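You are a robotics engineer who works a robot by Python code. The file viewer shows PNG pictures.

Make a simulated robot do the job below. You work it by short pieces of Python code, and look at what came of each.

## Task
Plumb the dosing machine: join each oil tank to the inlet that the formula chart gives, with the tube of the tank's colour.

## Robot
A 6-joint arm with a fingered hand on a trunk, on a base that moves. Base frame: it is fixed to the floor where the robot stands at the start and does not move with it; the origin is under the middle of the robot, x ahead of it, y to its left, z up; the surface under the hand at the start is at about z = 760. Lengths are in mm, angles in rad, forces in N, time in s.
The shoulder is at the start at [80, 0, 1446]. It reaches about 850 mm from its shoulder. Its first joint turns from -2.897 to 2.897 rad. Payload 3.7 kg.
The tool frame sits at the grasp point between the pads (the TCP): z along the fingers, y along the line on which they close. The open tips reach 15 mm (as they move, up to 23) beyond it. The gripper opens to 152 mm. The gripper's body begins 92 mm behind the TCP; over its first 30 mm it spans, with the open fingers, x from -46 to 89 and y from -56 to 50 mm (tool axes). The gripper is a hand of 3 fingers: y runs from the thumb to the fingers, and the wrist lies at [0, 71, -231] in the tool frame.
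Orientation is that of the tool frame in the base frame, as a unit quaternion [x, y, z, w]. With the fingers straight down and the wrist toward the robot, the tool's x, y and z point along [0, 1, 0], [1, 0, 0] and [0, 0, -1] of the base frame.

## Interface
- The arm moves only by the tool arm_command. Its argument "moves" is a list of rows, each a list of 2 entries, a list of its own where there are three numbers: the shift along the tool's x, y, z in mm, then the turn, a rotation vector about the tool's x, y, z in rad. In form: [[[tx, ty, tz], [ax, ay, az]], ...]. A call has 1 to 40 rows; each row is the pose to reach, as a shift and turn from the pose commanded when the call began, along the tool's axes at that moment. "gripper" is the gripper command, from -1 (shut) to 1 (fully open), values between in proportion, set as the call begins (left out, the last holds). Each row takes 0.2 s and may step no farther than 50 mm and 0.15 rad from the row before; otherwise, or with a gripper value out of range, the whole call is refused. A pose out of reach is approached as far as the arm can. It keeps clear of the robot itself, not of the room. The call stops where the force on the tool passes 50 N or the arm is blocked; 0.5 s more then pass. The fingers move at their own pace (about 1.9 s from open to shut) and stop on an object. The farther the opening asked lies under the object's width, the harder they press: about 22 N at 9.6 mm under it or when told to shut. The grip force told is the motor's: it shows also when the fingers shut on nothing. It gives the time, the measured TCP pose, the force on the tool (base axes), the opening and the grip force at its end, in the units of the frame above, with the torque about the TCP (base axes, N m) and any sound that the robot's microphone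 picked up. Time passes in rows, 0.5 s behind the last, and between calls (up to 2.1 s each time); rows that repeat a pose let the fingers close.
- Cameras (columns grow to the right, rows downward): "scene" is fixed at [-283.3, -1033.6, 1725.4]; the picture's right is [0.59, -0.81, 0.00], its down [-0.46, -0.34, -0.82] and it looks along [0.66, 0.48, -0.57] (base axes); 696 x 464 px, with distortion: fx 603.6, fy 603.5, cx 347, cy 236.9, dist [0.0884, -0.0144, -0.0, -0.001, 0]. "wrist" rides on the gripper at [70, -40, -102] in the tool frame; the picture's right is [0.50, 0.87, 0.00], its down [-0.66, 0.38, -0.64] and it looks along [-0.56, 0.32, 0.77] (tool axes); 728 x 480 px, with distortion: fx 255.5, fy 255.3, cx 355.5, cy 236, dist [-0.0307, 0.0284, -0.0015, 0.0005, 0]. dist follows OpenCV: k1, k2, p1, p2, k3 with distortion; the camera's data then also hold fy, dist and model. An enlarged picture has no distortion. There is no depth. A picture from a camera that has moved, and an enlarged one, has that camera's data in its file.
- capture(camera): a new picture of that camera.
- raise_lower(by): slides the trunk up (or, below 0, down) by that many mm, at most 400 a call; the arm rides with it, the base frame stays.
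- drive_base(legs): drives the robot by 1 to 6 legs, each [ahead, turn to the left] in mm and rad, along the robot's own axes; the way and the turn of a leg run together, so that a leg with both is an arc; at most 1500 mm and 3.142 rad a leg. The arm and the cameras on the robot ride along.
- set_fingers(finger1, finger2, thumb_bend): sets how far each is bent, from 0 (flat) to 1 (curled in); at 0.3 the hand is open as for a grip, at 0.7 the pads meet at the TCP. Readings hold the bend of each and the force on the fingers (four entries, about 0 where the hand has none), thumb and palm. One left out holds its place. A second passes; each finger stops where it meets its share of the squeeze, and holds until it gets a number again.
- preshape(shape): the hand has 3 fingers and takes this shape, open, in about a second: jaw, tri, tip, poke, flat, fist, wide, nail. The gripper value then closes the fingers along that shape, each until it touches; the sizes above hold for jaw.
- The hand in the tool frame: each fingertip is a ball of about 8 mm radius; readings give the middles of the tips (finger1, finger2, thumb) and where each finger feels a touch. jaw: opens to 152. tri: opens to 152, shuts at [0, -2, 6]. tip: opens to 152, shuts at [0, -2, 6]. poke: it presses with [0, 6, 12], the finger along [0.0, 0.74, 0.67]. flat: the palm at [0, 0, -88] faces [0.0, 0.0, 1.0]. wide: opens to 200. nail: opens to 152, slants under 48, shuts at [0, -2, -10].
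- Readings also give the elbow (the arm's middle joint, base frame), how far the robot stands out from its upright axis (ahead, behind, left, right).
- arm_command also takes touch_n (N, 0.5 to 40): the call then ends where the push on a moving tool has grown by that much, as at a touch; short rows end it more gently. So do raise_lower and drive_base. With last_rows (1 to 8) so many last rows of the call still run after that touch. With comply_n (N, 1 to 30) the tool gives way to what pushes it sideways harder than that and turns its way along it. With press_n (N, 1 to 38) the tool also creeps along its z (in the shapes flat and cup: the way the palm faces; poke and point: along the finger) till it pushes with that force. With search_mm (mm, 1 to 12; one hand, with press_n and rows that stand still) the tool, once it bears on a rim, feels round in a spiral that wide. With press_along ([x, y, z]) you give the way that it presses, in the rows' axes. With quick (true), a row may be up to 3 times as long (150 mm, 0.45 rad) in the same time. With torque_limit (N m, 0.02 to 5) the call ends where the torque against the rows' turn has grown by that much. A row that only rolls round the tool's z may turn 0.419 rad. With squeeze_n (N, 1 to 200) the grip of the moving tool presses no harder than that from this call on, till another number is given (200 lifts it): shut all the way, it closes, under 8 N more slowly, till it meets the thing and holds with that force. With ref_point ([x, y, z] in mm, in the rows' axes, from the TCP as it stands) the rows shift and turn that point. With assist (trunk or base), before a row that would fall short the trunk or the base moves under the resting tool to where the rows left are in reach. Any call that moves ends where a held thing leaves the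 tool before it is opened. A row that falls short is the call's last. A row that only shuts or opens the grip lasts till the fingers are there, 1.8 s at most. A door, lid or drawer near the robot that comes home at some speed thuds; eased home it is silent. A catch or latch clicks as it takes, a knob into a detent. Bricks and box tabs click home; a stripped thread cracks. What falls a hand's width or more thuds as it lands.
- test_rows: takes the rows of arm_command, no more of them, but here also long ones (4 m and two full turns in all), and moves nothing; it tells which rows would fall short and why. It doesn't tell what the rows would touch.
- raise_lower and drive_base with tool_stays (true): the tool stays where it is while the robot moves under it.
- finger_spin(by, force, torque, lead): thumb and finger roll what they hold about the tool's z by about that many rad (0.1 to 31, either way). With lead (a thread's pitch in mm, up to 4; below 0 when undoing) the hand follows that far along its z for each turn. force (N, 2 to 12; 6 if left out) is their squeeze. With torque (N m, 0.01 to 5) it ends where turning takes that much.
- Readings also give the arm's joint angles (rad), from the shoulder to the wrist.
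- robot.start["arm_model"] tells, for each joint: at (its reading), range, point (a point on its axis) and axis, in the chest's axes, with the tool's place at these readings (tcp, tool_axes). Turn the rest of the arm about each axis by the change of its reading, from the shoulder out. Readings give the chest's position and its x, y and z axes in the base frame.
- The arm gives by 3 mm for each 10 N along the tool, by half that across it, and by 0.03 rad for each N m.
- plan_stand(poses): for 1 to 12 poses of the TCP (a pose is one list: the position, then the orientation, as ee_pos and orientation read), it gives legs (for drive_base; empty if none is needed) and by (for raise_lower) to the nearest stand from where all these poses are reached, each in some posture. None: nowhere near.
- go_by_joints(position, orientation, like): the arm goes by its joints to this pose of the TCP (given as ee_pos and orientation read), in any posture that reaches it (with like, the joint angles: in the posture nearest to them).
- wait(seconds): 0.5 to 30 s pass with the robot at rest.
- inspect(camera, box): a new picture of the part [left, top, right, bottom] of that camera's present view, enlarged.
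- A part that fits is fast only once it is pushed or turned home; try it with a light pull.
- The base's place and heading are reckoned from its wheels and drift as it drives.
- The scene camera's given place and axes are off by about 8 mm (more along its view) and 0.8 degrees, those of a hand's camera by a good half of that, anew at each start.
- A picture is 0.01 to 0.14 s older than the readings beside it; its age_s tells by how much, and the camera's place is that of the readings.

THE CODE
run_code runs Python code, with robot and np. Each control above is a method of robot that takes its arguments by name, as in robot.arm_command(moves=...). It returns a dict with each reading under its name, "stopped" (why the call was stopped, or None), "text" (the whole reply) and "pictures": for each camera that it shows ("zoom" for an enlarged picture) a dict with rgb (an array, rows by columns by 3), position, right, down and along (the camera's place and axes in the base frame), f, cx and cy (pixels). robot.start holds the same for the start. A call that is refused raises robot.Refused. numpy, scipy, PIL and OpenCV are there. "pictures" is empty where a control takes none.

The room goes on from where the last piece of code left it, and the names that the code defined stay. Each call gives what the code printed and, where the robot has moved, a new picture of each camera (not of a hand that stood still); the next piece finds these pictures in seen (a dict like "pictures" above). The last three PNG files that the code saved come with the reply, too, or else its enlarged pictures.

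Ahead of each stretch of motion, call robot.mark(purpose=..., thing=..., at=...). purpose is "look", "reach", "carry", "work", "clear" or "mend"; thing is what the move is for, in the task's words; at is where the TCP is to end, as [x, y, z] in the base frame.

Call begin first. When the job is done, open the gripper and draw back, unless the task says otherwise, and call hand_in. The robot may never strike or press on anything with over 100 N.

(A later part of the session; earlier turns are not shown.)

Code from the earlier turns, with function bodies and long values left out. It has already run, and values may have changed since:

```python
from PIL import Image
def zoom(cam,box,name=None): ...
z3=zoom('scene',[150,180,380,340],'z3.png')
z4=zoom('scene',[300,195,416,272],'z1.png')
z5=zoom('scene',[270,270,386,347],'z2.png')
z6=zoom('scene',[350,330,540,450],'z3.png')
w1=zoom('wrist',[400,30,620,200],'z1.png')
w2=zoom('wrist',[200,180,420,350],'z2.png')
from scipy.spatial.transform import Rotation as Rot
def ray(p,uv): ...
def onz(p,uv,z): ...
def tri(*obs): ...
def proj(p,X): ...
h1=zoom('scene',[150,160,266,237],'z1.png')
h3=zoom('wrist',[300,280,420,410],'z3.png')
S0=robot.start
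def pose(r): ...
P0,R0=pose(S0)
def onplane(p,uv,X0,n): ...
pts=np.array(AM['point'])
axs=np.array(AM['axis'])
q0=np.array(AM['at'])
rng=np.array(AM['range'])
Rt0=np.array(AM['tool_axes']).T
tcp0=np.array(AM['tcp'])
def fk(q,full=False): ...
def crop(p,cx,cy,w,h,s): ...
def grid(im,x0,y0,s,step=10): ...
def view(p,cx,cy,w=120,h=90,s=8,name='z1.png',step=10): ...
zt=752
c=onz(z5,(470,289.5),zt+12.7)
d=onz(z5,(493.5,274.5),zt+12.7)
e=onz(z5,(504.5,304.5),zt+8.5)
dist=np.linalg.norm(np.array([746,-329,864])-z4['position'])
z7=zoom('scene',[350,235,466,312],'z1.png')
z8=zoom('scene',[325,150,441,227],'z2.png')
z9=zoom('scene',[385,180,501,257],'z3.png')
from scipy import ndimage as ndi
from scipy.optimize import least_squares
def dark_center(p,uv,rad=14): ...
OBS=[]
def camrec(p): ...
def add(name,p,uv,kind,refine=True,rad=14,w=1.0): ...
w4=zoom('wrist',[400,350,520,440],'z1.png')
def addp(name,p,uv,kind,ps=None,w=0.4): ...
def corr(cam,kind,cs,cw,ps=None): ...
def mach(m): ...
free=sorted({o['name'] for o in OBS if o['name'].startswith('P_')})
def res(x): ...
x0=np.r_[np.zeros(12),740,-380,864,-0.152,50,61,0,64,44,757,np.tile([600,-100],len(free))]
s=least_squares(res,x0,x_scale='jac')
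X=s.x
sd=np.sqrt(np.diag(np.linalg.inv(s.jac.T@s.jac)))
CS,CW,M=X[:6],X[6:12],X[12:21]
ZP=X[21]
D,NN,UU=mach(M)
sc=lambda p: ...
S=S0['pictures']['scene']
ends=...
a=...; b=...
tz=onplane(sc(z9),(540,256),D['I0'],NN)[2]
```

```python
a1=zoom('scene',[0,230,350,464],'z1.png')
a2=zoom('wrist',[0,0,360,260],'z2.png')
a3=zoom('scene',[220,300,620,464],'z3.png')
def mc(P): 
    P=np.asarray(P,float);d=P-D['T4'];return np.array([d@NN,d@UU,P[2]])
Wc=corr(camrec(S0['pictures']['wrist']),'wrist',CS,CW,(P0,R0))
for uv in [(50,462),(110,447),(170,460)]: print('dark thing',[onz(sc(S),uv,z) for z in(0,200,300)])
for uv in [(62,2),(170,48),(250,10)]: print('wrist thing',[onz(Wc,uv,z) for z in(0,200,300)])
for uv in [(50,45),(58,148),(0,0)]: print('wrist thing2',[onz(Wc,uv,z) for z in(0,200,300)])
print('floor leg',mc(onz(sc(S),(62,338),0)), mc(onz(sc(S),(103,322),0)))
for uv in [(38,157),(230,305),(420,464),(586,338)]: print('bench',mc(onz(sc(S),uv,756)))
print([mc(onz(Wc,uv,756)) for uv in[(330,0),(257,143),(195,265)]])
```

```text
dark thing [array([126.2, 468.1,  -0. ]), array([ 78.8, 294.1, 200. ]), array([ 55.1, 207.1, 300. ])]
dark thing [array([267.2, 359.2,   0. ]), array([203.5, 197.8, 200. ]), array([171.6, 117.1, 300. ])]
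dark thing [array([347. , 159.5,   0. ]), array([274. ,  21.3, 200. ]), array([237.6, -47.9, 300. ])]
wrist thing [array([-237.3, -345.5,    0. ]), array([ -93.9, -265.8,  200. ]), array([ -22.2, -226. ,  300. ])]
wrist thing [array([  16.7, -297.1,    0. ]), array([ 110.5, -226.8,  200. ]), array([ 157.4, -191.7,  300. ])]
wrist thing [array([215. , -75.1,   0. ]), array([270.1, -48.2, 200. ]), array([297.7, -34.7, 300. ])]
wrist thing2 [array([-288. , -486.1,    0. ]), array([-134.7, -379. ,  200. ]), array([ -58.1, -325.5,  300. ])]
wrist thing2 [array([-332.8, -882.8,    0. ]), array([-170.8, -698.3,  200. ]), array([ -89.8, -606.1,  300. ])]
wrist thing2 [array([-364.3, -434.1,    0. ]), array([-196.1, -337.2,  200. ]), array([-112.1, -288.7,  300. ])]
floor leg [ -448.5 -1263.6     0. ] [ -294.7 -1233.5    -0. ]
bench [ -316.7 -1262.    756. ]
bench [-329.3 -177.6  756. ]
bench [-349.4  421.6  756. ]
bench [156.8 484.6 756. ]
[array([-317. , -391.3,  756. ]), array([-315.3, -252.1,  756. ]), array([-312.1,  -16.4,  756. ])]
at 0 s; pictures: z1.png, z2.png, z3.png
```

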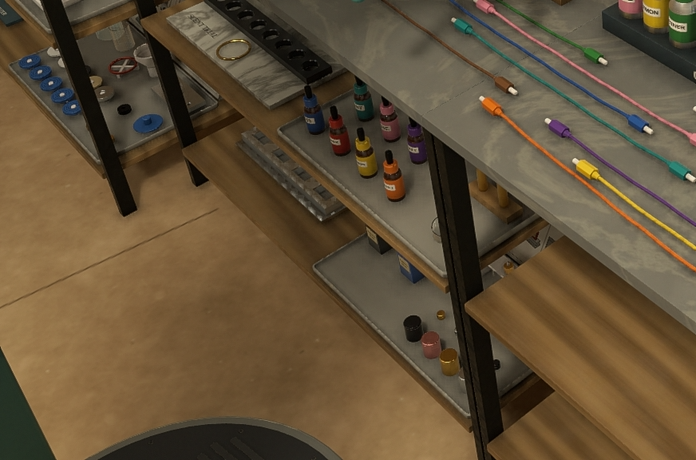

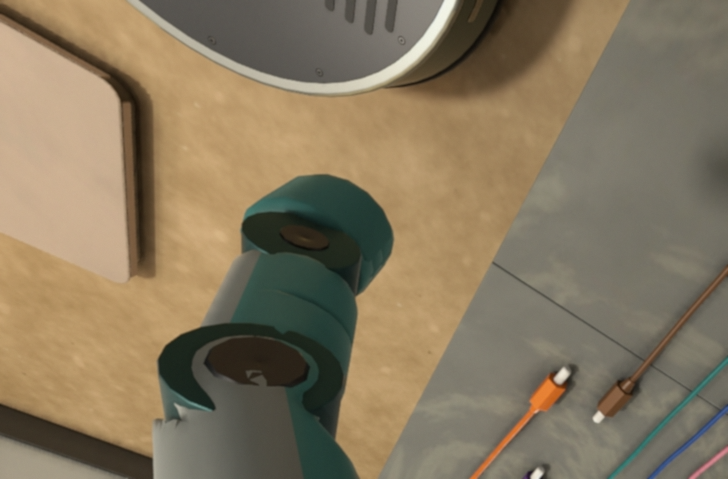

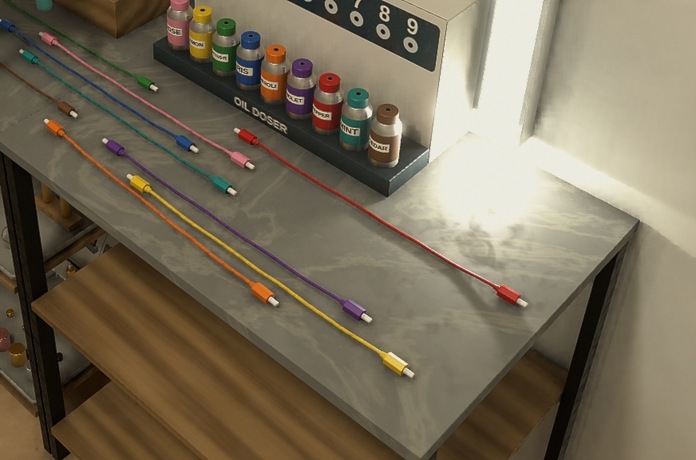

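```python
IDX=[0,1,3,4,5,6]
axn=axs/np.maximum(np.linalg.norm(axs,axis=1,keepdims=True),1e-9)
def rodr(a,t):
    K=np.array([[0,-a[2],a[1]],[a[2],0,-a[0]],[-a[1],a[0],0]]);return np.eye(3)+np.sin(t)*K+(1-np.cos(t))*K@K
def fk(q,full=False):
    R=np.eye(3);t=np.zeros(3);J=[]
    for i in range(7):
        J.append((R@pts[i]+t,R@axn[i]))
        if i==2: continue
        Ri=rodr(axn[i],q[i]-q0[i]); t=t+R@(pts[i]-Ri@pts[i]);R=R@Ri
    return (R@tcp0+t,R@Rt0,J) if full else (R@tcp0+t,R@Rt0)
def ik(P,R,chest,hd,q,it=40):
    Rz=rodr([0,0,1],hd);P=Rz.T@(P-chest);R=Rz.T@R;q=np.array(q,float)
    for _ in range(it):
        p,r,J=fk(q,True)
        e=np.r_[(P-p)/300,Rot.from_matrix(R@r.T).as_rotvec()]
        if np.abs(e).max()<2e-4: return q,True
        A=np.array([np.r_[np.cross(J[i][1],p-J[i][0])/300,J[i][1]] for i in IDX]).T
        dq=np.linalg.solve(A.T@A+1e-4*np.eye(6),A.T@e);dq*=min(1,0.4/np.abs(dq).max())
        q[IDX]+=dq
        q[3]=max(q[3],0.0)
    return q,False
def margin(q): return min(min(q[i]-rng[i][0],rng[i][1]-q[i]) for i in IDX)
GP=np.array([0,8.4,9.])
ZZ=np.array([0,0,1.])
def toolR(d,w,th):
    d=np.array(d,float);d/=np.linalg.norm(d);w=np.array(w,float);w=w-d*(w@d);w/=np.linalg.norm(w)
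    z=np.sin(th)*d-np.cos(th)*w;y=-np.cos(th)*d-np.sin(th)*w
    return np.stack([np.cross(y,z),y,z],1)
def wm(n,u,z): return np.r_[(D['T4']+n*NN+u*UU)[:2],z]
def tp(G,d,w,th): 
    R=toolR(d,w,th);return G-R@GP,R
th=np.radians(40)
def cases(th):
    C={}
    for nm,n,u,sg in [('redR',-70,435,1),('pinkR',-114,41,1),('pinkL',-116,-378,-1),('grR',-90,-182,1),('brR',-209,-219,1),('yL',-242,-21,-1),('oR',-260,224,1),('oL',-247,-195,-1),('vL',-217,-102,-1),('vR',-217,320,1),('tR',-168,58,1)]:
        C[nm]=tp(wm(n,u,765),sg*UU,ZZ,th)+([0,0.8,0,0.8,sg*1.5,-1.4,0],)
    for i in (0,4,8):
        C['T%d'%i]=tp(D['T%d'%i]+[0,0,30],-ZZ,-NN,th)+([0,0.8,0,0.8,0,-1.4,0],)
        C['I%d'%i]=tp(D['I%d'%i]-15*NN,NN,ZZ,th)+([0,0.6,0,1.4,0,-0.5,2.5],)
    return C
np.set_printoptions(precision=2)
hd=-0.142
for bn,bu in [(-640,-40)]:
  for nm,(P,R,qs) in cases(th).items():
    out=[]
    for H in (1050,1125,1200,1275,1350):
        ch=wm(bn,bu,H);best=None
        for j5,j7 in [(1.5,1.5),(-1.5,-1.5),(0,0),(1.5,-1.5),(-1.5,1.5),(0,2.8),(0,-2.8)]:
            q,ok=ik(P,R,ch,hd,[0,0.6,0,1.2,j5,-1.0,j7])
            q[[4,6]]=(q[[4,6]]+np.pi)%(2*np.pi)-np.pi
            if ok and q[5]<0 and(best is None or margin(q)>margin(best)): best=q
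            if best is not None:break
        out.append('   --   ' if best is None else '%d m%.2f j4 %.1f j5 %.1f j6 %.1f j7 %.1f'%(H,margin(best),best[3],best[4],best[5],best[6]))
    print(nm,' | '.join(out))
```

```text
redR 1050 m0.82 j4 0.9 j5 -1.3 j6 -1.1 j7 -1.9 | 1125 m0.48 j4 0.5 j5 -1.4 j6 -1.1 j7 -1.6 |    --    |    --    |    --   
pinkR 1050 m0.12 j4 1.5 j5 -1.6 j6 -1.9 j7 -2.1 | 1125 m0.13 j4 1.4 j5 -1.5 j6 -1.9 j7 -1.9 | 1200 m0.16 j4 1.1 j5 -1.4 j6 -1.8 j7 -1.6 | 1275 m0.23 j4 0.7 j5 -1.3 j6 -1.8 j7 -1.3 |    --   
pinkL 1050 m0.58 j4 1.5 j5 1.3 j6 -1.4 j7 2.2 | 1125 m0.65 j4 1.4 j5 1.3 j6 -1.4 j7 2.0 | 1200 m0.71 j4 1.1 j5 1.4 j6 -1.3 j7 1.7 | 1275 m0.66 j4 0.7 j5 1.5 j6 -1.2 j7 1.3 |    --   
grR 1050 m-0.20 j4 0.6 j5 -1.4 j6 -2.2 j7 -1.5 |    --    |    --    |    --    |    --   
brR 1050 m-0.38 j4 1.2 j5 -1.8 j6 -2.4 j7 -2.0 | 1125 m-0.40 j4 1.0 j5 -1.5 j6 -2.4 j7 -1.7 | 1200 m-0.33 j4 0.7 j5 -1.2 j6 -2.3 j7 -1.2 |    --    |    --   
yL 1050 m-0.12 j4 1.9 j5 1.9 j6 -2.1 j7 2.4 | 1125 m-0.18 j4 1.8 j5 1.7 j6 -2.2 j7 2.1 | 1200 m-0.19 j4 1.5 j5 1.5 j6 -2.2 j7 1.7 | 1275 m-0.15 j4 1.2 j5 1.3 j6 -2.2 j7 1.4 | 1350 m-0.02 j4 0.8 j5 1.1 j6 -2.0 j7 1.0
oR 1050 m0.34 j4 2.2 j5 -1.3 j6 -1.6 j7 -2.5 | 1125 m0.50 j4 2.1 j5 -1.3 j6 -1.5 j7 -2.2 | 1200 m0.57 j4 1.9 j5 -1.3 j6 -1.4 j7 -1.9 | 1275 m0.63 j4 1.6 j5 -1.4 j6 -1.4 j7 -1.6 | 1350 m0.68 j4 1.2 j5 -1.5 j6 -1.3 j7 -1.3
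oL 1050 m0.21 j4 2.2 j5 1.6 j6 -1.8 j7 2.4 | 1125 m0.22 j4 2.0 j5 1.5 j6 -1.8 j7 2.1 | 1200 m0.24 j4 1.8 j5 1.4 j6 -1.8 j7 1.9 | 1275 m0.29 j4 1.5 j5 1.4 j6 -1.7 j7 1.6 | 1350 m0.35 j4 1.2 j5 1.4 j6 -1.7 j7 1.3
vL 1050 m0.04 j4 2.0 j5 1.7 j6 -2.0 j7 2.4 | 1125 m0.02 j4 1.8 j5 1.6 j6 -2.0 j7 2.1 | 1200 m0.02 j4 1.6 j5 1.5 j6 -2.0 j7 1.8 | 1275 m0.06 j4 1.3 j5 1.4 j6 -1.9 j7 1.5 | 1350 m0.15 j4 0.9 j5 1.3 j6 -1.9 j7 1.1
vR 1050 m0.58 j4 1.9 j5 -1.1 j6 -1.4 j7 -2.4 | 1125 m0.71 j4 1.8 j5 -1.2 j6 -1.3 j7 -2.2 | 1200 m0.80 j4 1.6 j5 -1.3 j6 -1.2 j7 -1.9 | 1275 m0.87 j4 1.3 j5 -1.4 j6 -1.1 j7 -1.6 | 1350 m0.79 j4 0.8 j5 -1.6 j6 -1.1 j7 -1.2
tR 1050 m0.13 j4 1.8 j5 -1.6 j6 -1.9 j7 -2.3 | 1125 m0.13 j4 1.7 j5 -1.5 j6 -1.9 j7 -2.0 | 1200 m0.15 j4 1.5 j5 -1.4 j6 -1.9 j7 -1.7 | 1275 m0.20 j4 1.1 j5 -1.4 j6 -1.8 j7 -1.4 | 1350 m0.30 j4 0.6 j5 -1.3 j6 -1.7 j7 -1.0
T0 1050 m-0.52 j4 1.7 j5 -0.1 j6 -2.5 j7 0.3 | 1125 m-0.35 j4 1.7 j5 -0.1 j6 -2.4 j7 0.3 | 1200 m-0.16 j4 1.7 j5 -0.1 j6 -2.2 j7 0.3 | 1275 m0.06 j4 1.6 j5 -0.1 j6 -1.9 j7 0.3 | 1350 m0.31 j4 1.4 j5 -0.1 j6 -1.7 j7 0.3
I0 1050 m0.01 j4 1.8 j5 -0.3 j6 -1.3 j7 -3.0 | 1125 m0.07 j4 1.8 j5 -0.4 j6 -1.2 j7 -2.9 | 1200 m0.16 j4 1.7 j5 -0.4 j6 -1.0 j7 -2.8 | 1275 m0.30 j4 1.6 j5 -0.5 j6 -0.7 j7 -2.7 | 1350 m0.54 j4 1.4 j5 -0.7 j6 -0.5 j7 -2.5
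T4 1050 m-0.59 j4 1.9 j5 0.0 j6 -2.6 j7 -0.1 | 1125 m-0.42 j4 1.9 j5 0.0 j6 -2.4 j7 -0.1 | 1200 m-0.21 j4 1.8 j5 0.0 j6 -2.2 j7 -0.1 | 1275 m0.02 j4 1.7 j5 0.0 j6 -2.0 j7 -0.1 | 1350 m0.27 j4 1.5 j5 0.0 j6 -1.7 j7 -0.1
I4 1050 m-0.10 j4 1.9 j5 0.1 j6 -1.4 j7 3.1 | 1125 m-0.08 j4 1.9 j5 0.1 j6 -1.2 j7 3.1 | 1200 m-0.05 j4 1.8 j5 0.1 j6 -1.0 j7 3.1 | 1275 m-0.01 j4 1.7 j5 0.1 j6 -0.7 j7 3.0 | 1350 m0.08 j4 1.5 j5 0.2 j6 -0.5 j7 2.9
T8 1050 m-0.41 j4 1.6 j5 0.1 j6 -2.4 j7 -0.4 | 1125 m-0.26 j4 1.6 j5 0.1 j6 -2.3 j7 -0.4 | 1200 m-0.08 j4 1.5 j5 0.1 j6 -2.1 j7 -0.5 | 1275 m0.14 j4 1.4 j5 0.1 j6 -1.9 j7 -0.5 | 1350 m0.39 j4 1.2 j5 0.1 j6 -1.6 j7 -0.5
I8 1050 m0.12 j4 1.7 j5 0.5 j6 -1.3 j7 2.9 | 1125 m0.22 j4 1.7 j5 0.5 j6 -1.1 j7 2.8 | 1200 m0.35 j4 1.6 j5 0.6 j6 -0.9 j7 2.7 | 1275 m0.54 j4 1.5 j5 0.7 j6 -0.8 j7 2.5 | 1350 m0.85 j4 1.2 j5 1.0 j6 -0.6 j7 2.2
at 0 s; pictures: none, as the robot has not moved
```

```python
def solve(P,R,ch,hd,seed=None):
    seeds=[seed] if seed is not None else []
    Rz=rodr([0,0,1],hd);a=Rz.T@R@np.array([0,-0.643,0.766]);Wp=Rz.T@(P+R@np.array([0,70.7,-230.5])-ch)-[80,0,0]
    az=np.arctan2(Wp[1],Wp[0]);lat=-np.sin(az)*a[0]+np.cos(az)*a[1]
    s=np.clip(lat*1.6,-1.5,1.5)
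    for j7 in (s*1.2,2.6,-2.6,0): seeds.append([-az,0.6,0,1.2,s,-1.0,j7])
    for sd in seeds:
        q,ok=ik(P,R,ch,hd,sd,25)
        if ok:
            if q[5]>0 and seed is None: q[4]+=np.pi;q[6]+=np.pi;q[5]=-q[5]
            if seed is None: q[[4,6]]=(q[[4,6]]+np.pi)%(2*np.pi)-np.pi
            return q
    return None
def Hrange(P,R,bxy,hd,Hs=range(1000,1451,25)):
    ok=[];qq=None
    for H in Hs:
        if np.linalg.norm(P+R@np.array([0,70.7,-230.5])-np.r_[bxy+80*np.array([np.cos(hd),np.sin(hd)]),H])>603: continue
        q=solve(P,R,np.r_[bxy,H],hd)
        if q is not None and margin(q)>0.08 and q[3]>0.35: ok.append(H);qq=q
    return (ok[0],ok[-1],qq) if ok else None
th=np.radians(40)
for bx in (110,135):
  print('base',bx,mc([bx,0,0]))
  C={}
  for nm,n,u,sg in [('pinkR',-114,38,1),('pinkL',-116,-375,-1),('grR',-88,-185,1),('grL',-80,-440,-1),('brR',-209,-222,1),('blR',-142,-41,1),('blL',-130,-420,-1),('tR',-168,55,1),('yR',-242,396,1),('oR',-270,221,1)]:
    C[nm]=tp(wm(n,u,765),sg*UU,ZZ,th)
  for i in (0,1,2,3,4): C['T%d'%i]=tp(D['T%d'%i]+[0,0,45],-ZZ,-NN,th)
  for i in (7,8): C['T%d'%i]=tp(D['T%d'%i]+[0,0,15],-ZZ,-NN-0.8*UU,th)
  for i in (1,2,4): C['I%d'%i]=tp(D['I%d'%i]-15*NN,NN,ZZ,th)
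  for nm,(P,R) in C.items(): print(' ',nm,Hrange(P,R,np.array([bx,0.]),0.0))
```

```text
base 110 [-669.67 -276.7     0.  ]
  pinkR (1000, 1250, array([ 0.4 ,  0.72,  0.  ,  0.56, -1.47, -1.28, -1.32]))
  pinkL (1000, 1250, array([ 0.38,  0.69,  0.  ,  0.62,  1.34, -1.75,  1.27]))
  grR (1000, 1225, array([-0.05,  0.8 ,  0.  ,  0.49, -1.35, -1.71, -1.26]))
  grL (1000, 1225, array([ 0.24,  0.81,  0.  ,  0.48,  1.38, -1.61,  1.27]))
  brR (1000, 1350, array([-0.2 ,  0.5 ,  0.  ,  0.56, -1.25, -1.78, -1.  ]))
  blR (1000, 1300, array([ 0.24,  0.59,  0.  ,  0.6 , -1.44, -1.41, -1.21]))
  blL (1000, 1275, array([ 0.29,  0.61,  0.  ,  0.68,  1.36, -1.66,  1.26]))
  tR (1000, 1300, array([ 0.46,  0.56,  0.  ,  0.67, -1.51, -1.21, -1.27]))
  yR (1000, 1000, array([ 1.09,  1.2 ,  0.  ,  0.5 , -1.13, -0.69, -2.  ]))
  oR (1000, 1300, array([ 0.91,  0.55,  0.  ,  0.69, -1.65, -0.79, -1.27]))
  T0 (1300, 1450, array([ 0.35,  0.51,  0.  ,  0.98,  0.04, -1.33, -0.21]))
  T1 (1275, 1450, array([ 0.45,  0.57,  0.  ,  0.88,  0.05, -1.29, -0.32]))
  T2 (1275, 1450, array([ 0.54,  0.66,  0.  ,  0.72,  0.07, -1.22, -0.42]))
  T3 (1250, 1425, array([ 0.63,  0.74,  0.  ,  0.66,  0.09, -1.24, -0.51]))
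  T4 (1225, 1400, array([ 0.71,  0.88,  0.  ,  0.47,  0.1 , -1.2 , -0.6 ]))
  T7 (1000, 1200, array([ 0.77,  1.15,  0.  ,  0.53, -0.01, -1.51,  0.05]))
  T8 None
  I1 (1100, 1450, array([ 0.48,  0.6 ,  0.  ,  0.66,  1.91, -0.36,  1.15]))
  I2 (1000, 1425, array([ 0.57,  0.64,  0.  ,  0.69,  1.68, -0.43,  1.37]))
  I4 (1000, 1375, array([ 0.73,  0.82,  0.  ,  0.52,  1.6 , -0.58,  1.42]))
base 135 [-644.92 -280.23    0.  ]
  pinkR (1000, 1275, array([ 0.42,  0.64,  0.  ,  0.63, -1.48, -1.26, -1.3 ]))
  pinkL (1000, 1275, array([ 0.4 ,  0.61,  0.  ,  0.68,  1.33, -1.76,  1.24]))
  grR (1000, 1250, array([-0.05,  0.68,  0.  ,  0.64, -1.35, -1.71, -1.29]))
  grL (1000, 1250, array([ 0.25,  0.69,  0.  ,  0.62,  1.37, -1.63,  1.29]))
  brR (1000, 1375, array([-0.21,  0.47,  0.  ,  0.49, -1.22, -1.75, -0.9 ]))
  blR (1000, 1325, array([ 0.26,  0.53,  0.  ,  0.62, -1.46, -1.4 , -1.17]))
  blL (1000, 1300, array([ 0.31,  0.54,  0.  ,  0.71,  1.35, -1.67,  1.22]))
  tR (1000, 1325, array([ 0.49,  0.51,  0.  ,  0.66, -1.54, -1.18, -1.2 ]))
  yR (1000, 1050, array([ 1.12,  1.1 ,  0.  ,  0.53, -1.18, -0.63, -1.92]))
  oR (1000, 1325, array([ 0.95,  0.55,  0.  ,  0.58, -1.78, -0.77, -1.11]))
  T0 (1325, 1450, array([ 0.37,  0.42,  0.  ,  1.14,  0.04, -1.39, -0.23]))
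  T1 (1300, 1450, array([ 0.47,  0.47,  0.  ,  1.05,  0.06, -1.36, -0.34]))
  T2 (1300, 1450, array([ 0.57,  0.55,  0.  ,  0.92,  0.08, -1.31, -0.44]))
  T3 (1275, 1450, array([ 0.66,  0.66,  0.  ,  0.7 ,  0.09, -1.22, -0.55]))
  T4 (1250, 1425, array([ 0.75,  0.78,  0.  ,  0.56,  0.11, -1.2 , -0.64]))
  T7 (1100, 1275, array([ 0.8 ,  1.04,  0.  ,  0.49, -0.  , -1.35,  0.02]))
  T8 (1075, 1100, array([ 0.86,  1.34,  0.  ,  0.48,  0.01, -1.64, -0.04]))
  I1 (1100, 1450, array([ 0.51,  0.49,  0.  ,  0.88,  1.63, -0.36,  1.44]))
  I2 (1025, 1450, array([ 0.6 ,  0.58,  0.  ,  0.71,  1.76, -0.46,  1.28]))
  I4 (1000, 1400, array([ 0.76,  0.75,  0.  ,  0.58,  1.62, -0.61,  1.39]))
at 0 s; pictures: none, as the robot has not moved
```

```python
from scipy.interpolate import CubicSpline, PchipInterpolator
from scipy.spatial.transform import RotationSpline, Slerp
np.set_printoptions(precision=2)
LR=S0
CAMT=np.stack([R0.T@S0['pictures']['wrist'][k] for k in('right','down','along')],1)
s40,c40=np.sin(np.radians(40)),np.cos(np.radians(40))
CAMT=np.stack([[0.5,0.866025,0],[-c40*0.866025,c40*0.5,-s40],[-s40*0.866025,s40*0.5,c40]],1)
CAMP=np.array([70,-40.,-102])
print(np.stack([R0.T@S0['pictures']['wrist'][k] for k in('right','down','along')],1)-CAMT, R0.T@(S0['pictures']['wrist']['position']-P0))
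def show(r,full=False):
    global LR
    LR=r
    print('t %.1f'%r['clock'],'stop',r['stopped'],'pos',r['ee_pos'],'F',r['wrist_force'],'T',r['torque'],'H',r['chest position'][2],'q',r['joint angles'])
    if full: print(r['text'])
    else:
        for l in r['text'].split('\n'):
            if any(w in l.lower() for w in('sound','click','thud','heard','short','touch')): print('  >',l)
    return r
def fing(r=None):
    r=r or LR;print('  bend',r['bend'],'ff',r['finger forces'],'tips',r['fingertips'],'w',r['width'],'gf',r['gripper_force'])
def path(wps,start=None,vs=40,ws=0.12,ease=True):
    P,R=start if start is not None else pose(LR)
    Ps=[P]+[np.array(w[0],float) for w in wps];Rs=[R]+[w[1] for w in wps]
    t=[0]
    for i in range(1,len(Ps)):
        t.append(t[-1]+max(np.linalg.norm(Ps[i]-Ps[i-1])/vs,Rot.from_matrix(Rs[i]@Rs[i-1].T).magnitude()/ws,0.3))
    t=np.array(t);fp=PchipInterpolator(t,np.array(Ps)) if len(t)>2 else (lambda s:Ps[0]+np.outer(s/t[-1],Ps[1]-Ps[0]))
    fr=Slerp(t,Rot.from_matrix(np.array(Rs)))
    s=np.linspace(0,t[-1],600);pp=fp(s);rr=fr(s)
    c=np.r_[0,np.cumsum(np.maximum(np.linalg.norm(np.diff(pp,axis=0),axis=1)/vs,(rr[1:]*rr[:-1].inv()).magnitude()/ws)+1e-9)]
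    n=max(1,int(np.ceil(c[-1]+(1.2 if ease and c[-1]>1 else 0))))
    wt=np.ones(n)
    if ease and n>=3: wt[0]=0.5;wt[-1]=0.35
    if ease and n>=6: wt[-2]=0.8
    u=np.cumsum(wt)/wt.sum()*c[-1];ss=np.clip(np.interp(u,c,s),0,t[-1])
    return list(zip(fp(ss),fr(ss).as_matrix()))
def rows(ps,start=None):
    P,R=start if start is not None else pose(LR)
    return [[(R.T@(p-P)).round(3).tolist(),Rot.from_matrix(R.T@r).as_rotvec().round(5).tolist()] for p,r in ps]
def check(ps,dH=0,q=None,verbose=True):
    q=np.array(LR['joint angles']) if q is None else q;ch=np.array(LR['chest position'])+[0,0,dH];hd=LR['robot x, y, heading'][2]
    mm=9;ms=0;m6=9;okall=True;el=9999
    for p,r in ps:
        q2,ok=ik(p,r,ch,hd,q);okall&=ok;mm=min(mm,margin(q2));ms=max(ms,np.abs(q2-q).max());m6=min(m6,abs(q2[5]));q=q2
        el=min(el,fk(q,True)[2][3][0][2]+ch[2])
    if verbose: print('rows',len(ps),'ok',okall,'margin %.2f maxstep %.2f min|j6| %.2f elbow z %.0f'%(mm,ms,m6,el),'end',q)
    return okall and mm>-0.01,q
def go(wps,vs=40,ws=0.12,ease=True,**kw):
    ps=path(wps,vs=vs,ws=ws,ease=ease);ok,q=check(ps)
    assert ok and len(ps)<=40
    return show(robot.arm_command(moves=rows(ps),**kw))
TH=np.radians(40)
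Pg,Rg=tp(wm(-114,38,765),UU,ZZ,TH)
robot.mark(purpose='reach',thing='pink tube, right plug',at=Pg.tolist())
show(robot.drive_base(legs=[[130,0]]),True)
show(robot.set_fingers(finger1=0.635,finger2=0.635,thumb_bend=0.45));fing()
ps=path([(Pg+[0,0,205],Rg)]);check(ps)
```

```text
[[-0.  0. -0.]
 [-0.  0. -0.]
 [ 0. -0. -0.]] [  70.4  -40.4 -102.5]
t 1.4 stop None pos [665.1, -7.7, 924.2] F [-0.4, 0.4, -1.0] T [0.01, -0.04, 0.0] H 1445.0 q [0.016, 0.878, 0.0, 0.435, -0.01, -2.011, -0.016]
clock: 1.4
ee_pos: [665.1, -7.7, 924.2]
orientation: [0.708, 0.707, 0.002, 0.002]
wrist_force: [-0.4, 0.4, -1.0]
torque: [0.01, -0.04, 0.0]
width: 151.7
gripper_force: 0.1
shape: jaw
bend: [0.3, 0.3, 0.3]
finger forces: [0.1, 0.0, 0.0, 0.1, 0.0, 0.0]
fingertips: [[73.2, 41.3, 5.5], [-73.0, 42.7, 6.2], [0.4, -84.3, 6.3]]
joint angles: [0.016, 0.878, 0.0, 0.435, -0.01, -2.011, -0.016]
elbow: [495.0, -3.4, 1254.3]
trunk travel left (down, up): [-806.0, 34.0]
robot x, y, heading: [132.9, -0.1, -0.003]
stands out: [657.0, 268.0, 304.0, 304.0]
chest position: [126.3, 0.5, 1445.0]
chest axes: [[1.0, 0.0001, 0.003], [-0.0001, 1.0, 0.0], [-0.003, 0.0, 1.0]]
t 2.7 stop None pos [667.0, -8.0, 923.6] F [0.1, 0.3, 0.6] T [-0.02, 0.0, 0.02] H 1445.2 q [0.016, 0.878, 0.0, 0.435, -0.01, -2.011, -0.016]
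  bend [0.55, 0.55, 0.44] ff [0.0, 0.0, 0.1, 0.0, 0.0, 0.0] tips [[29.9, 17.0, 11.4], [-30.7, 17.1, 11.2], [0.2, -68.4, 8.6]] w 76.3 gf 0.1
rows 15 ok False margin -0.16 maxstep 0.62 min|j6| 1.28 elbow z 1182 end [ 0.41  0.59  0.    0.85 -1.43 -1.28 -1.49]
at 3 s; pictures: scene, wrist
```

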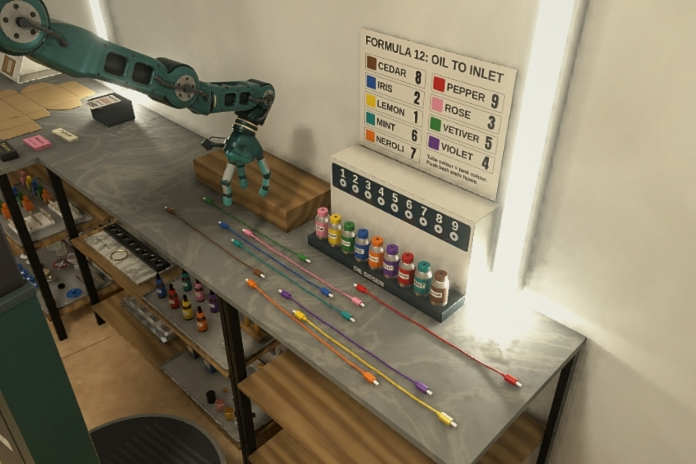

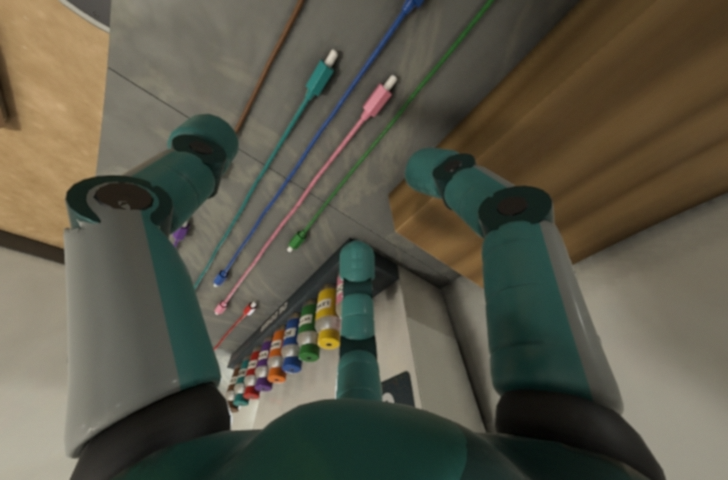

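```python
r=robot.inspect(camera='scene',box=[195,140,311,217]);h4=r['pictures']['zoom'];Image.fromarray(h4['rgb']).save('z1.png')
print(r.keys());print(r['text'])
h5=zoom('wrist',[340,120,600,340],'z2.png')
```

```text
dict_keys(['stopped', 'text', '5.99 times; it has an f, cx and cy of its own', 'pictures'])
5.99 times; it has an f, cx and cy of its own
at 3 s; pictures: z1.png, z2.png
```

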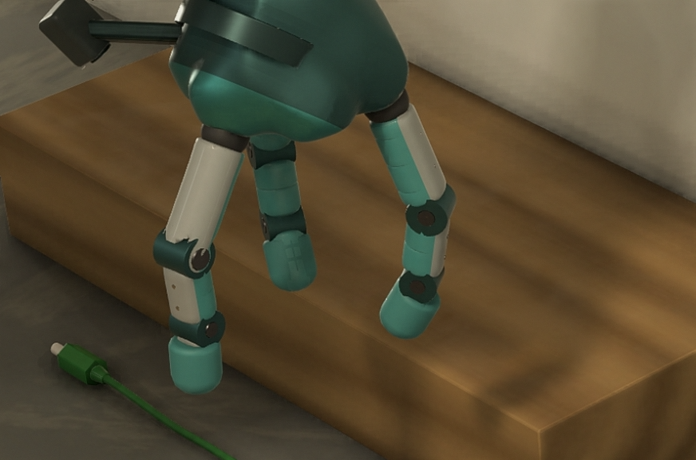

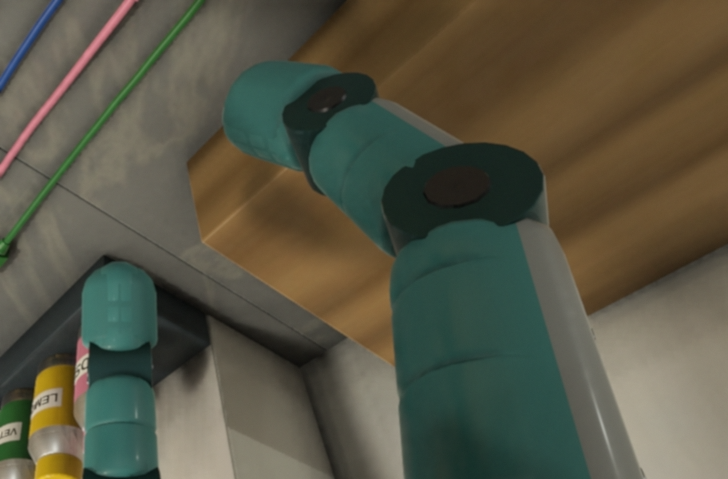

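```python
def ppose(p):
    Rc=np.stack([p['right'],p['down'],p['along']],1);U,_,V=np.linalg.svd(Rc@CAMT.T);R=U@V
    return np.array(p['position'])-R@CAMP,R
CAMP=np.array([70.2,-40.5,-102.4])
P1,R1=ppose(h5);print(P1,Rot.from_matrix(R1).as_quat())
for i,t in enumerate(LR['fingertips']):
    print(i,proj(sc(h4),P1+R1@np.array(t)),proj(h5,P1+R1@np.array(t)))
n2=R1@np.array([0.5,0.866,0])
for nm,uv in [('tip',(404,314)),('dip',(424,281)),('pip',(430,208)),('base',(388,107))]:
    q=R1.T@(onplane(sc(h4),uv,P1,n2)-P1);print('f2',nm,q,np.hypot(q[0],q[1]))
for nm,uv in [('tip',(195,372)),('dip',(197,328)),('pip',(184,252)),('base',(225,140))]:
    print('thumb',nm,R1.T@(onplane(sc(h4),uv,P1,R1[:,0])-P1))
n1=R1@np.array([0.5,-0.866,0])
for nm,uv,off in [('tip',(258,105),0),('dip',(327,99),9.5),('pip',(457,186),10)]:
    q=R1.T@(onplane(h5,uv,P1+n1*off,n1)-P1);print('f1',nm,q,q@[0.866,0.5,0])
for nm,uv,off in [('tip',(545,118),0),('dip',(556,129),9.5),('pip',(591,196),10)]:
    q=R0.T@(onplane(S0['pictures']['wrist'],uv,P0+R0@np.array([0.5,-0.866,0])*off,R0@np.array([0.5,-0.866,0]))-P0);print('f1 open',nm,q,q@[0.866,0.5,0])
```

```text
[668.73  -8.98 922.64] [ 0.71  0.71 -0.    0.  ]
0 [309.17 273.07] [243.71 146.71]
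1 [409.04 312.49] [114.03 306.34]
2 [218.98 369.76] [-167.88   81.01]
f2 tip [-28.31  16.34  12.48] 32.686672454796664
f2 dip [-37.45  21.62  -4.85] 43.243445337314455
f2 pip [-42.62  24.61 -41.51] 49.21613315684383
f2 base [-30.64  17.69 -89.63] 35.38207675497228
thumb tip [ -0.   -81.78   2.94]
thumb dip [  0.   -77.21 -16.58]
thumb pip [  0.   -78.24 -53.94]
thumb base [  0.   -47.78 -93.12]
f1 tip [35.5  20.5  26.83] 40.99538757194672
f1 dip [50.64 18.27 -0.87] 52.98971476793851
f1 pip [ 57.3   21.53 -37.93] 60.38633175024886
f1 open tip [84.18 48.6  17.61] 97.19945145801907
f1 open dip [80.76 35.66 -8.95] 87.76990300872636
f1 open pip [ 70.95  29.41 -45.53] 76.14613529136238
at 3 s; pictures: none, as the robot has not moved
```

```python
def fingerpts(az,rtip,ztip):
    f=np.clip((84.3-rtip)/(84.3-16.7),-0.6,1.2)
    rp=68+(48-68)*f;zp=-47+8*min(f,1);rd=80+(33-80)*f;zd=-14+7*min(f,1)+ (ztip-6-3*f)*0.5
    K=np.array([[40,-88],[rp,zp],[rd,zd],[rtip,ztip]]);out=[]
    for a,b in zip(K[:-1],K[1:]):
        for s in (0,0.5): out.append(a+(b-a)*s)
    out.append(K[-1]);out=np.array(out)
    return [(np.array([r*np.cos(az),r*np.sin(az),z]),(8 if i==6 else 10.5)) for i,(r,z) in enumerate(out)]
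def handmodel(tips=None):
    tips=tips or LR['fingertips'];S=[]
    for nm,az,t in zip(('f1','f2','th'),(np.pi/6,5*np.pi/6,-np.pi/2),tips):
        S+=[(nm+str(i),)+x for i,x in enumerate(fingerpts(az,np.hypot(t[0],t[1]),t[2]))]
    S+=[('body',np.array([0,0,-120.]),52),('cam',np.array([76,-44,-110.]),20),('flange',np.array([0,26,-177.]),42),('wrist',np.array([0,71,-231.]),55)]
    return S
def boxd(p,lo,hi):
    d=np.maximum(np.maximum(lo-p,p-hi),0)
    return np.linalg.norm(d) if d.any() else -min((p-lo).min(),(hi-p).min())
ZT=756.
def obst():
    B={'bench':([-315,-1500,ZT-25],[200,490,ZT]),'mach':([60.5,-226,ZT],[160,226,D['I0'][2]+60]),'chart':([156,-226,ZT],[200,226,1400]),'plinth':([-32,-228,ZT],[60,228,ZT+30]),'block':([-60,-760,ZT],[160,-265,ZT+65]),'wall':([175,-1500,0],[300,1500,3000]),'tanks':([-20,-215,ZT],[20,215,D['T0'][2]-20]),'caps':([-14,-209,ZT],[14,209,D['T0'][2]])}
    return {k:(np.array(a,float),np.array(b,float)) for k,(a,b) in B.items()}
def clear(ps,tips=None,dH=0,q=None,skip=(),top=4):
    HM=handmodel(tips);B=obst();best={}
    q=np.array(LR['joint angles']) if q is None else q;ch=np.array(LR['chest position'])+[0,0,dH];hd=LR['robot x, y, heading'][2];Rz=rodr([0,0,1],hd)
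    for k,(p,r) in enumerate(ps):
        q,_=ik(p,r,ch,hd,q);J=fk(q,True)[2];E=ch+Rz@J[3][0];W=ch+Rz@J[5][0]
        for nm,c,rad in [(n,p+r@c,rad) for n,c,rad in HM]+[('elbow',E,65),('fore',(E+W)/2,50)]:
            m=mc(c)
            for b,(lo,hi) in B.items():
                if (nm,b) in skip: continue
                dd=boxd(m,lo,hi)-rad
                if dd<best.get((nm,b),(1e9,))[0]: best[(nm,b)]=(dd,k)
    o=sorted(best.items(),key=lambda x:x[1][0])[:top]
    print('  clear',[(a,b,round(d,1),k) for (a,b),(d,k) in o]);return o[0][1][0]
def jwps(P,R,n=4,start=None,qs=None,dH=0,qt=None):
    q=np.array(LR['joint angles']) if qs is None else qs;ch=np.array(LR['chest position'])+[0,0,dH];hd=LR['robot x, y, heading'][2];Rz=rodr([0,0,1],hd)
    if qt is None: qt=solve(P,R,ch,hd)
    out=[]
    for s in np.linspace(0,1,n+1)[1:-1]:
        p,r=fk(q+(qt-q)*s);out.append((ch+Rz@p,Rz@r))
    return out+[(P,R)]
W=jwps(Pg+[0,0,205],Rg,6);ps=path(W);ok,q=check(ps);c=clear(ps);print(np.array([p for p,_ in W]))
if ok and c>25:
    go(W);fing()
```

```text
rows 16 ok True margin 0.04 maxstep 0.12 min|j6| 1.28 elbow z 1182 end [ 0.41  0.59  0.    0.85 -1.43 -1.28 -1.49]
  clear [('f26', 'caps', np.float64(33.7), 4), ('f25', 'caps', np.float64(39.1), 4), ('f24', 'caps', np.float64(47.9), 4), ('f26', 'tanks', np.float64(49.7), 4)]
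[[ 687.17  -75.23  910.27]
 [ 695.02 -142.17  907.02]
 [ 690.73 -208.6   912.15]
 [ 674.78 -273.4   925.56]
 [ 648.75 -335.02  948.4 ]
 [ 615.48 -390.77  982.29]]
rows 16 ok True margin 0.04 maxstep 0.12 min|j6| 1.28 elbow z 1182 end [ 0.41  0.59  0.    0.85 -1.43 -1.28 -1.49]
t 6.3 stop None pos [615.9, -390.0, 980.9] F [0.2, 0.0, -0.4] T [0.01, -0.01, -0.02] H 1446.3 q [0.414, 0.588, 0.0, 0.855, -1.428, -1.279, -1.485]
  bend [0.63, 0.63, 0.45] ff [0.0, 0.0, 0.0, 0.0, 0.0, 0.0] tips [[18.7, 11.4, 5.7], [-19.0, 11.0, 5.6], [-0.3, -56.6, 6.0]] w 54.9 gf 0.0
at 6 s; pictures: scene, wrist
```

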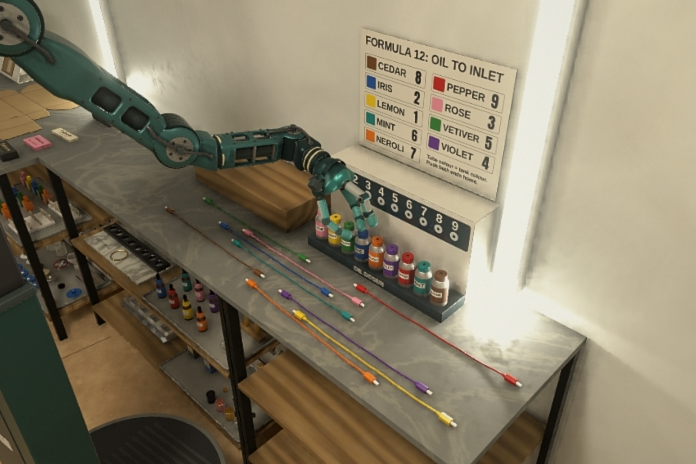

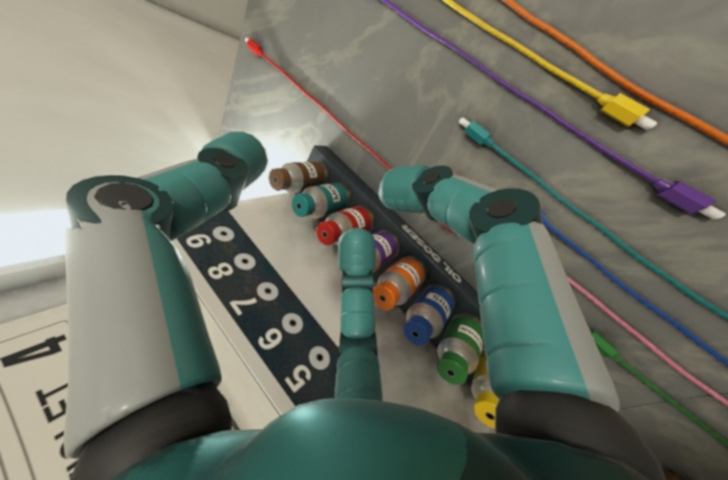

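```python
GP=np.array([0,8.4,5.8])
POSES=[dict(ps=(P0,R0),sp=2.5,sr=0.005)]
for o in OBS:
    if o['kind']=='wrist': o['pi']=0
def newpose(p,sp=0.7,sr=0.002):
    POSES.append(dict(ps=ppose(p),sp=sp,sr=sr));return len(POSES)-1
def wc(p,dp=None):
    c=corr(camrec(p),'wrist',CS,CW,ppose(p));return c
def zoomat(cam,X,half=60):
    base=seen[cam] if cam in seen else None
    c=wc(base) if cam=='wrist' else sc(base)
    u,v=proj(c,X);W,H=(728,480) if cam=='wrist' else (696,464)
    hw=half;hh=half*H/W
    u=np.clip(u,hw,W-hw);v=np.clip(v,hh,H-hh)
    return zoom(cam,[int(u-hw),int(v-hh),int(u+hw),int(v+hh)])
from PIL import ImageDraw
def marks(p,pts,name=None,r=6,col=(255,0,255)):
    im=Image.fromarray(p['rgb']);d=ImageDraw.Draw(im)
    for nm,(u,v) in pts.items():
        d.line([(u-r,v),(u+r,v)],fill=col);d.line([(u,v-r),(u,v+r)],fill=col);d.text((u+r,v+r),nm,fill=col)
    if name: im.save(name)
    return im
b1=zoom('wrist',[200,150,420,295]);b2=zoom('wrist',[330,280,530,430]);b3=zoom('wrist',[200,220,380,380])
for b,nm in((b1,'z1.png'),(b2,'z2.png'),(b3,'z3.png')):
    marks(b,{k:proj(wc(b),v) for k,v in D.items()},nm)
print(ppose(b1)[0],ppose(seen['wrist'])[0],LR['ee_pos'],Rot.from_matrix(ppose(b1)[1]@pose(LR)[1].T).as_rotvec()*1000)
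```

```text
[ 616.58 -390.38  981.68] [ 616.58 -390.38  981.68] [615.9, -390.0, 980.9] [ 0.48 -0.32 -0.21]
at 6 s; pictures: z1.png, z2.png, z3.png
```

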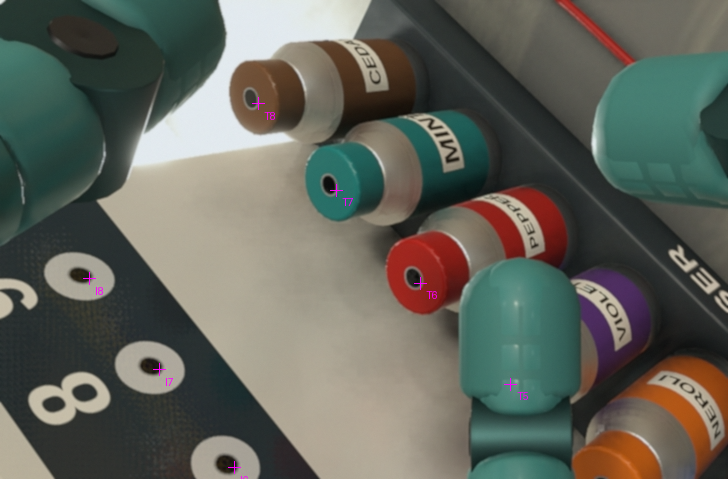

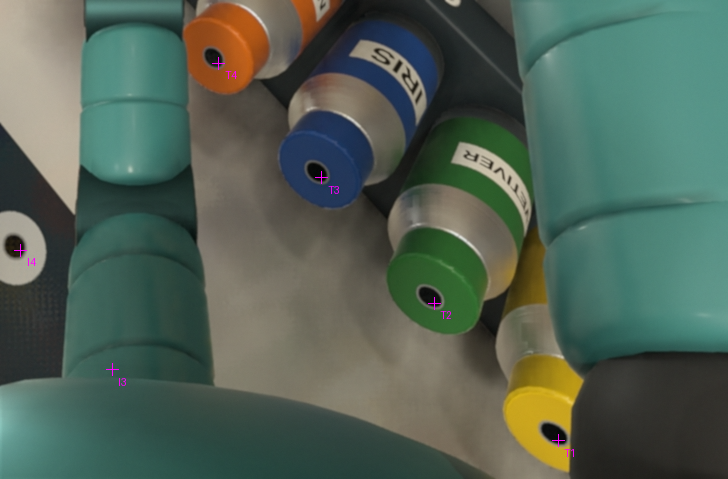

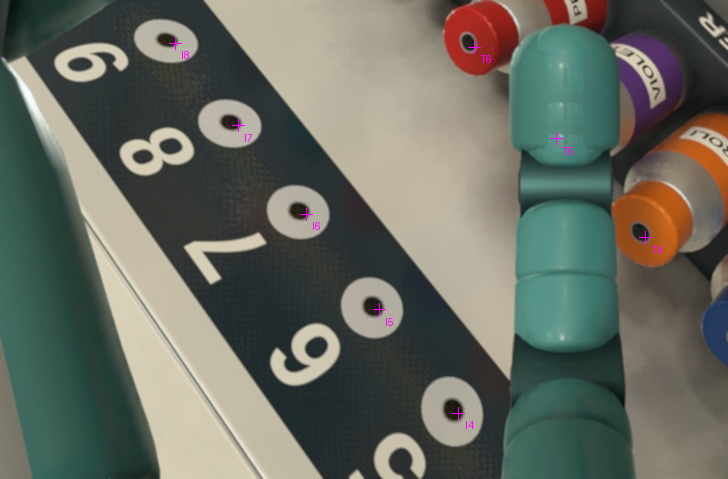

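```python
def addw(name,p,uv,pi,refine=True,rad=16,w=1.0):
    if refine:
        c=dark_center(p,uv,rad)
        if c is None: print(name,'failed');return
        uv=c[0]
    OBS.append(dict(name=name,cam=camrec(p),uv=np.array(uv,float),kind='wrist',w=w,pi=pi))
pi=newpose(b1)
for nm,uv in [('T8',(250,97)),('T7',(329,184)),('T6',(412,277))]: addw(nm,b1,uv,pi,rad=12)
for nm,uv in [('T4',(213,57)),('T3',(316,172)),('T2',(430,297)),('T1',(553,434))]: addw(nm,b2,uv,pi,rad=15)
for nm,uv in [('I8',(167,40)),('I7',(231,122)),('I6',(299,211)),('I5',(373,306)),('I4',(453,410))]: addw(nm,b3,uv,pi,rad=16)
FREE={nm:np.r_[X[22+2*i:24+2*i],ZP] for i,nm in enumerate(free)}
def camfix(o,cs,cw,dps):
    if o['kind']=='scene': return corr(o['cam'],'scene',cs,cw)
    P,R=POSES[o['pi']]['ps'];dp=dps[o['pi']]
    c=corr(o['cam'],'wrist',cs,cw,(P,R));Rc=Rot.from_rotvec(dp[3:]).as_matrix()
    c['position']=P+dp[:3]+Rc@(c['position']-P)
    for k in('right','down','along'): c[k]=Rc@c[k]
    return c
def BA(verbose=True):
    global CS,CW,M,ZP,D,NN,UU,DPS,ZT
    fr=sorted({o['name'] for o in OBS if o['name'].startswith('P_')});nf=len(fr);npz=len(POSES)
    def unpack(x):
        Dd,_,_=mach(x[12:21])
        for i,nm in enumerate(fr): Dd[nm]=np.r_[x[22+2*i:24+2*i],x[21]]
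        return x[:6],x[6:12],Dd,x[22+2*nf:].reshape(npz,6)
    def res(x):
        cs,cw,Dd,dps=unpack(x);r=[];cache={}
        for o in OBS:
            key=(o['kind'],o.get('pi'),o['cam']['f'],o['cam']['cx'],o['cam']['cy'])
            if key not in cache: cache[key]=camfix(o,cs,cw,dps)
            r+=list((proj(cache[key],Dd[o['name']])-o['uv'])*o['w']*2)
        r+=list(cs[:3]/6)+list(cs[3:]/0.009)+list(cw[:3]/3)+list(cw[3:]/0.005)
        for d,p in zip(dps,POSES): r+=list(d[:3]/p['sp'])+list(d[3:]/p['sr'])
        return np.array(r)
    x0=np.r_[CS,CW,M,ZP,np.concatenate([FREE.get(nm,np.array([600,-300,0.]))[:2] for nm in fr]),np.zeros(6*npz)]
    s=least_squares(res,x0,x_scale='jac',loss='soft_l1',f_scale=2);x=s.x
    CS,CW,M,ZP=x[:6],x[6:12],x[12:21],x[21];D,NN,UU=mach(M);DPS=x[22+2*nf:].reshape(npz,6)
    for i,nm in enumerate(fr): FREE[nm]=np.r_[x[22+2*i:24+2*i],ZP]
    sd=np.sqrt(np.diag(np.linalg.inv(s.jac.T@s.jac)))
    if verbose:
        with np.printoptions(precision=4):
            print('CS',CS,'\nCW',CW,sd[6:12],'\nM',M,sd[12:21],'\nZP',ZP,sd[21],'cost',s.cost)
            print('dps',np.c_[DPS[:,:3],DPS[:,3:]*1000].round(1).tolist())
        rr=np.abs(s.fun[:2*len(OBS)]).reshape(-1,2).max(1)
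        print('worst',[(OBS[i]['name'],OBS[i].get('pi'),round(rr[i],1)) for i in np.argsort(-rr)[:6]])
BA()
b4=zoom('wrist',[430,90,550,170],'z1.png');b5=zoom('wrist',[590,80,728,230],'z2.png')
```

```text
CS [-0.6786  0.8181  1.7513  0.0063  0.0034  0.0014] 
CW [-1.8064 -0.0495 -0.1244 -0.0096 -0.0014  0.0008] [1.8926 1.8134 2.6639 0.0021 0.0032 0.0034] 
M [ 734.0604 -370.3211  870.883    -0.1406   48.545    60.3643   -0.0202   63.3159   44.4954] [1.924  1.9791 2.9708 0.0033 0.2036 0.3215 0.1133 0.3075 0.1874] 
ZP 764.4420546152371 3.162191280581961 cost 7.568777597292211
dps [[-0.6, -0.6, -0.1, -1.5, -1.3, 0.6], [0.1, 0.0, -0.0, 0.9, -0.2, -0.2]]
worst [('P_tL', None, np.float64(1.1)), ('P_pL', None, np.float64(1.0)), ('T6', None, np.float64(0.8)), ('P_tR', 0, np.float64(0.7)), ('P_vL', 0, np.float64(0.7)), ('P_gR', None, np.float64(0.6))]
at 6 s; pictures: z1.png, z2.png
```

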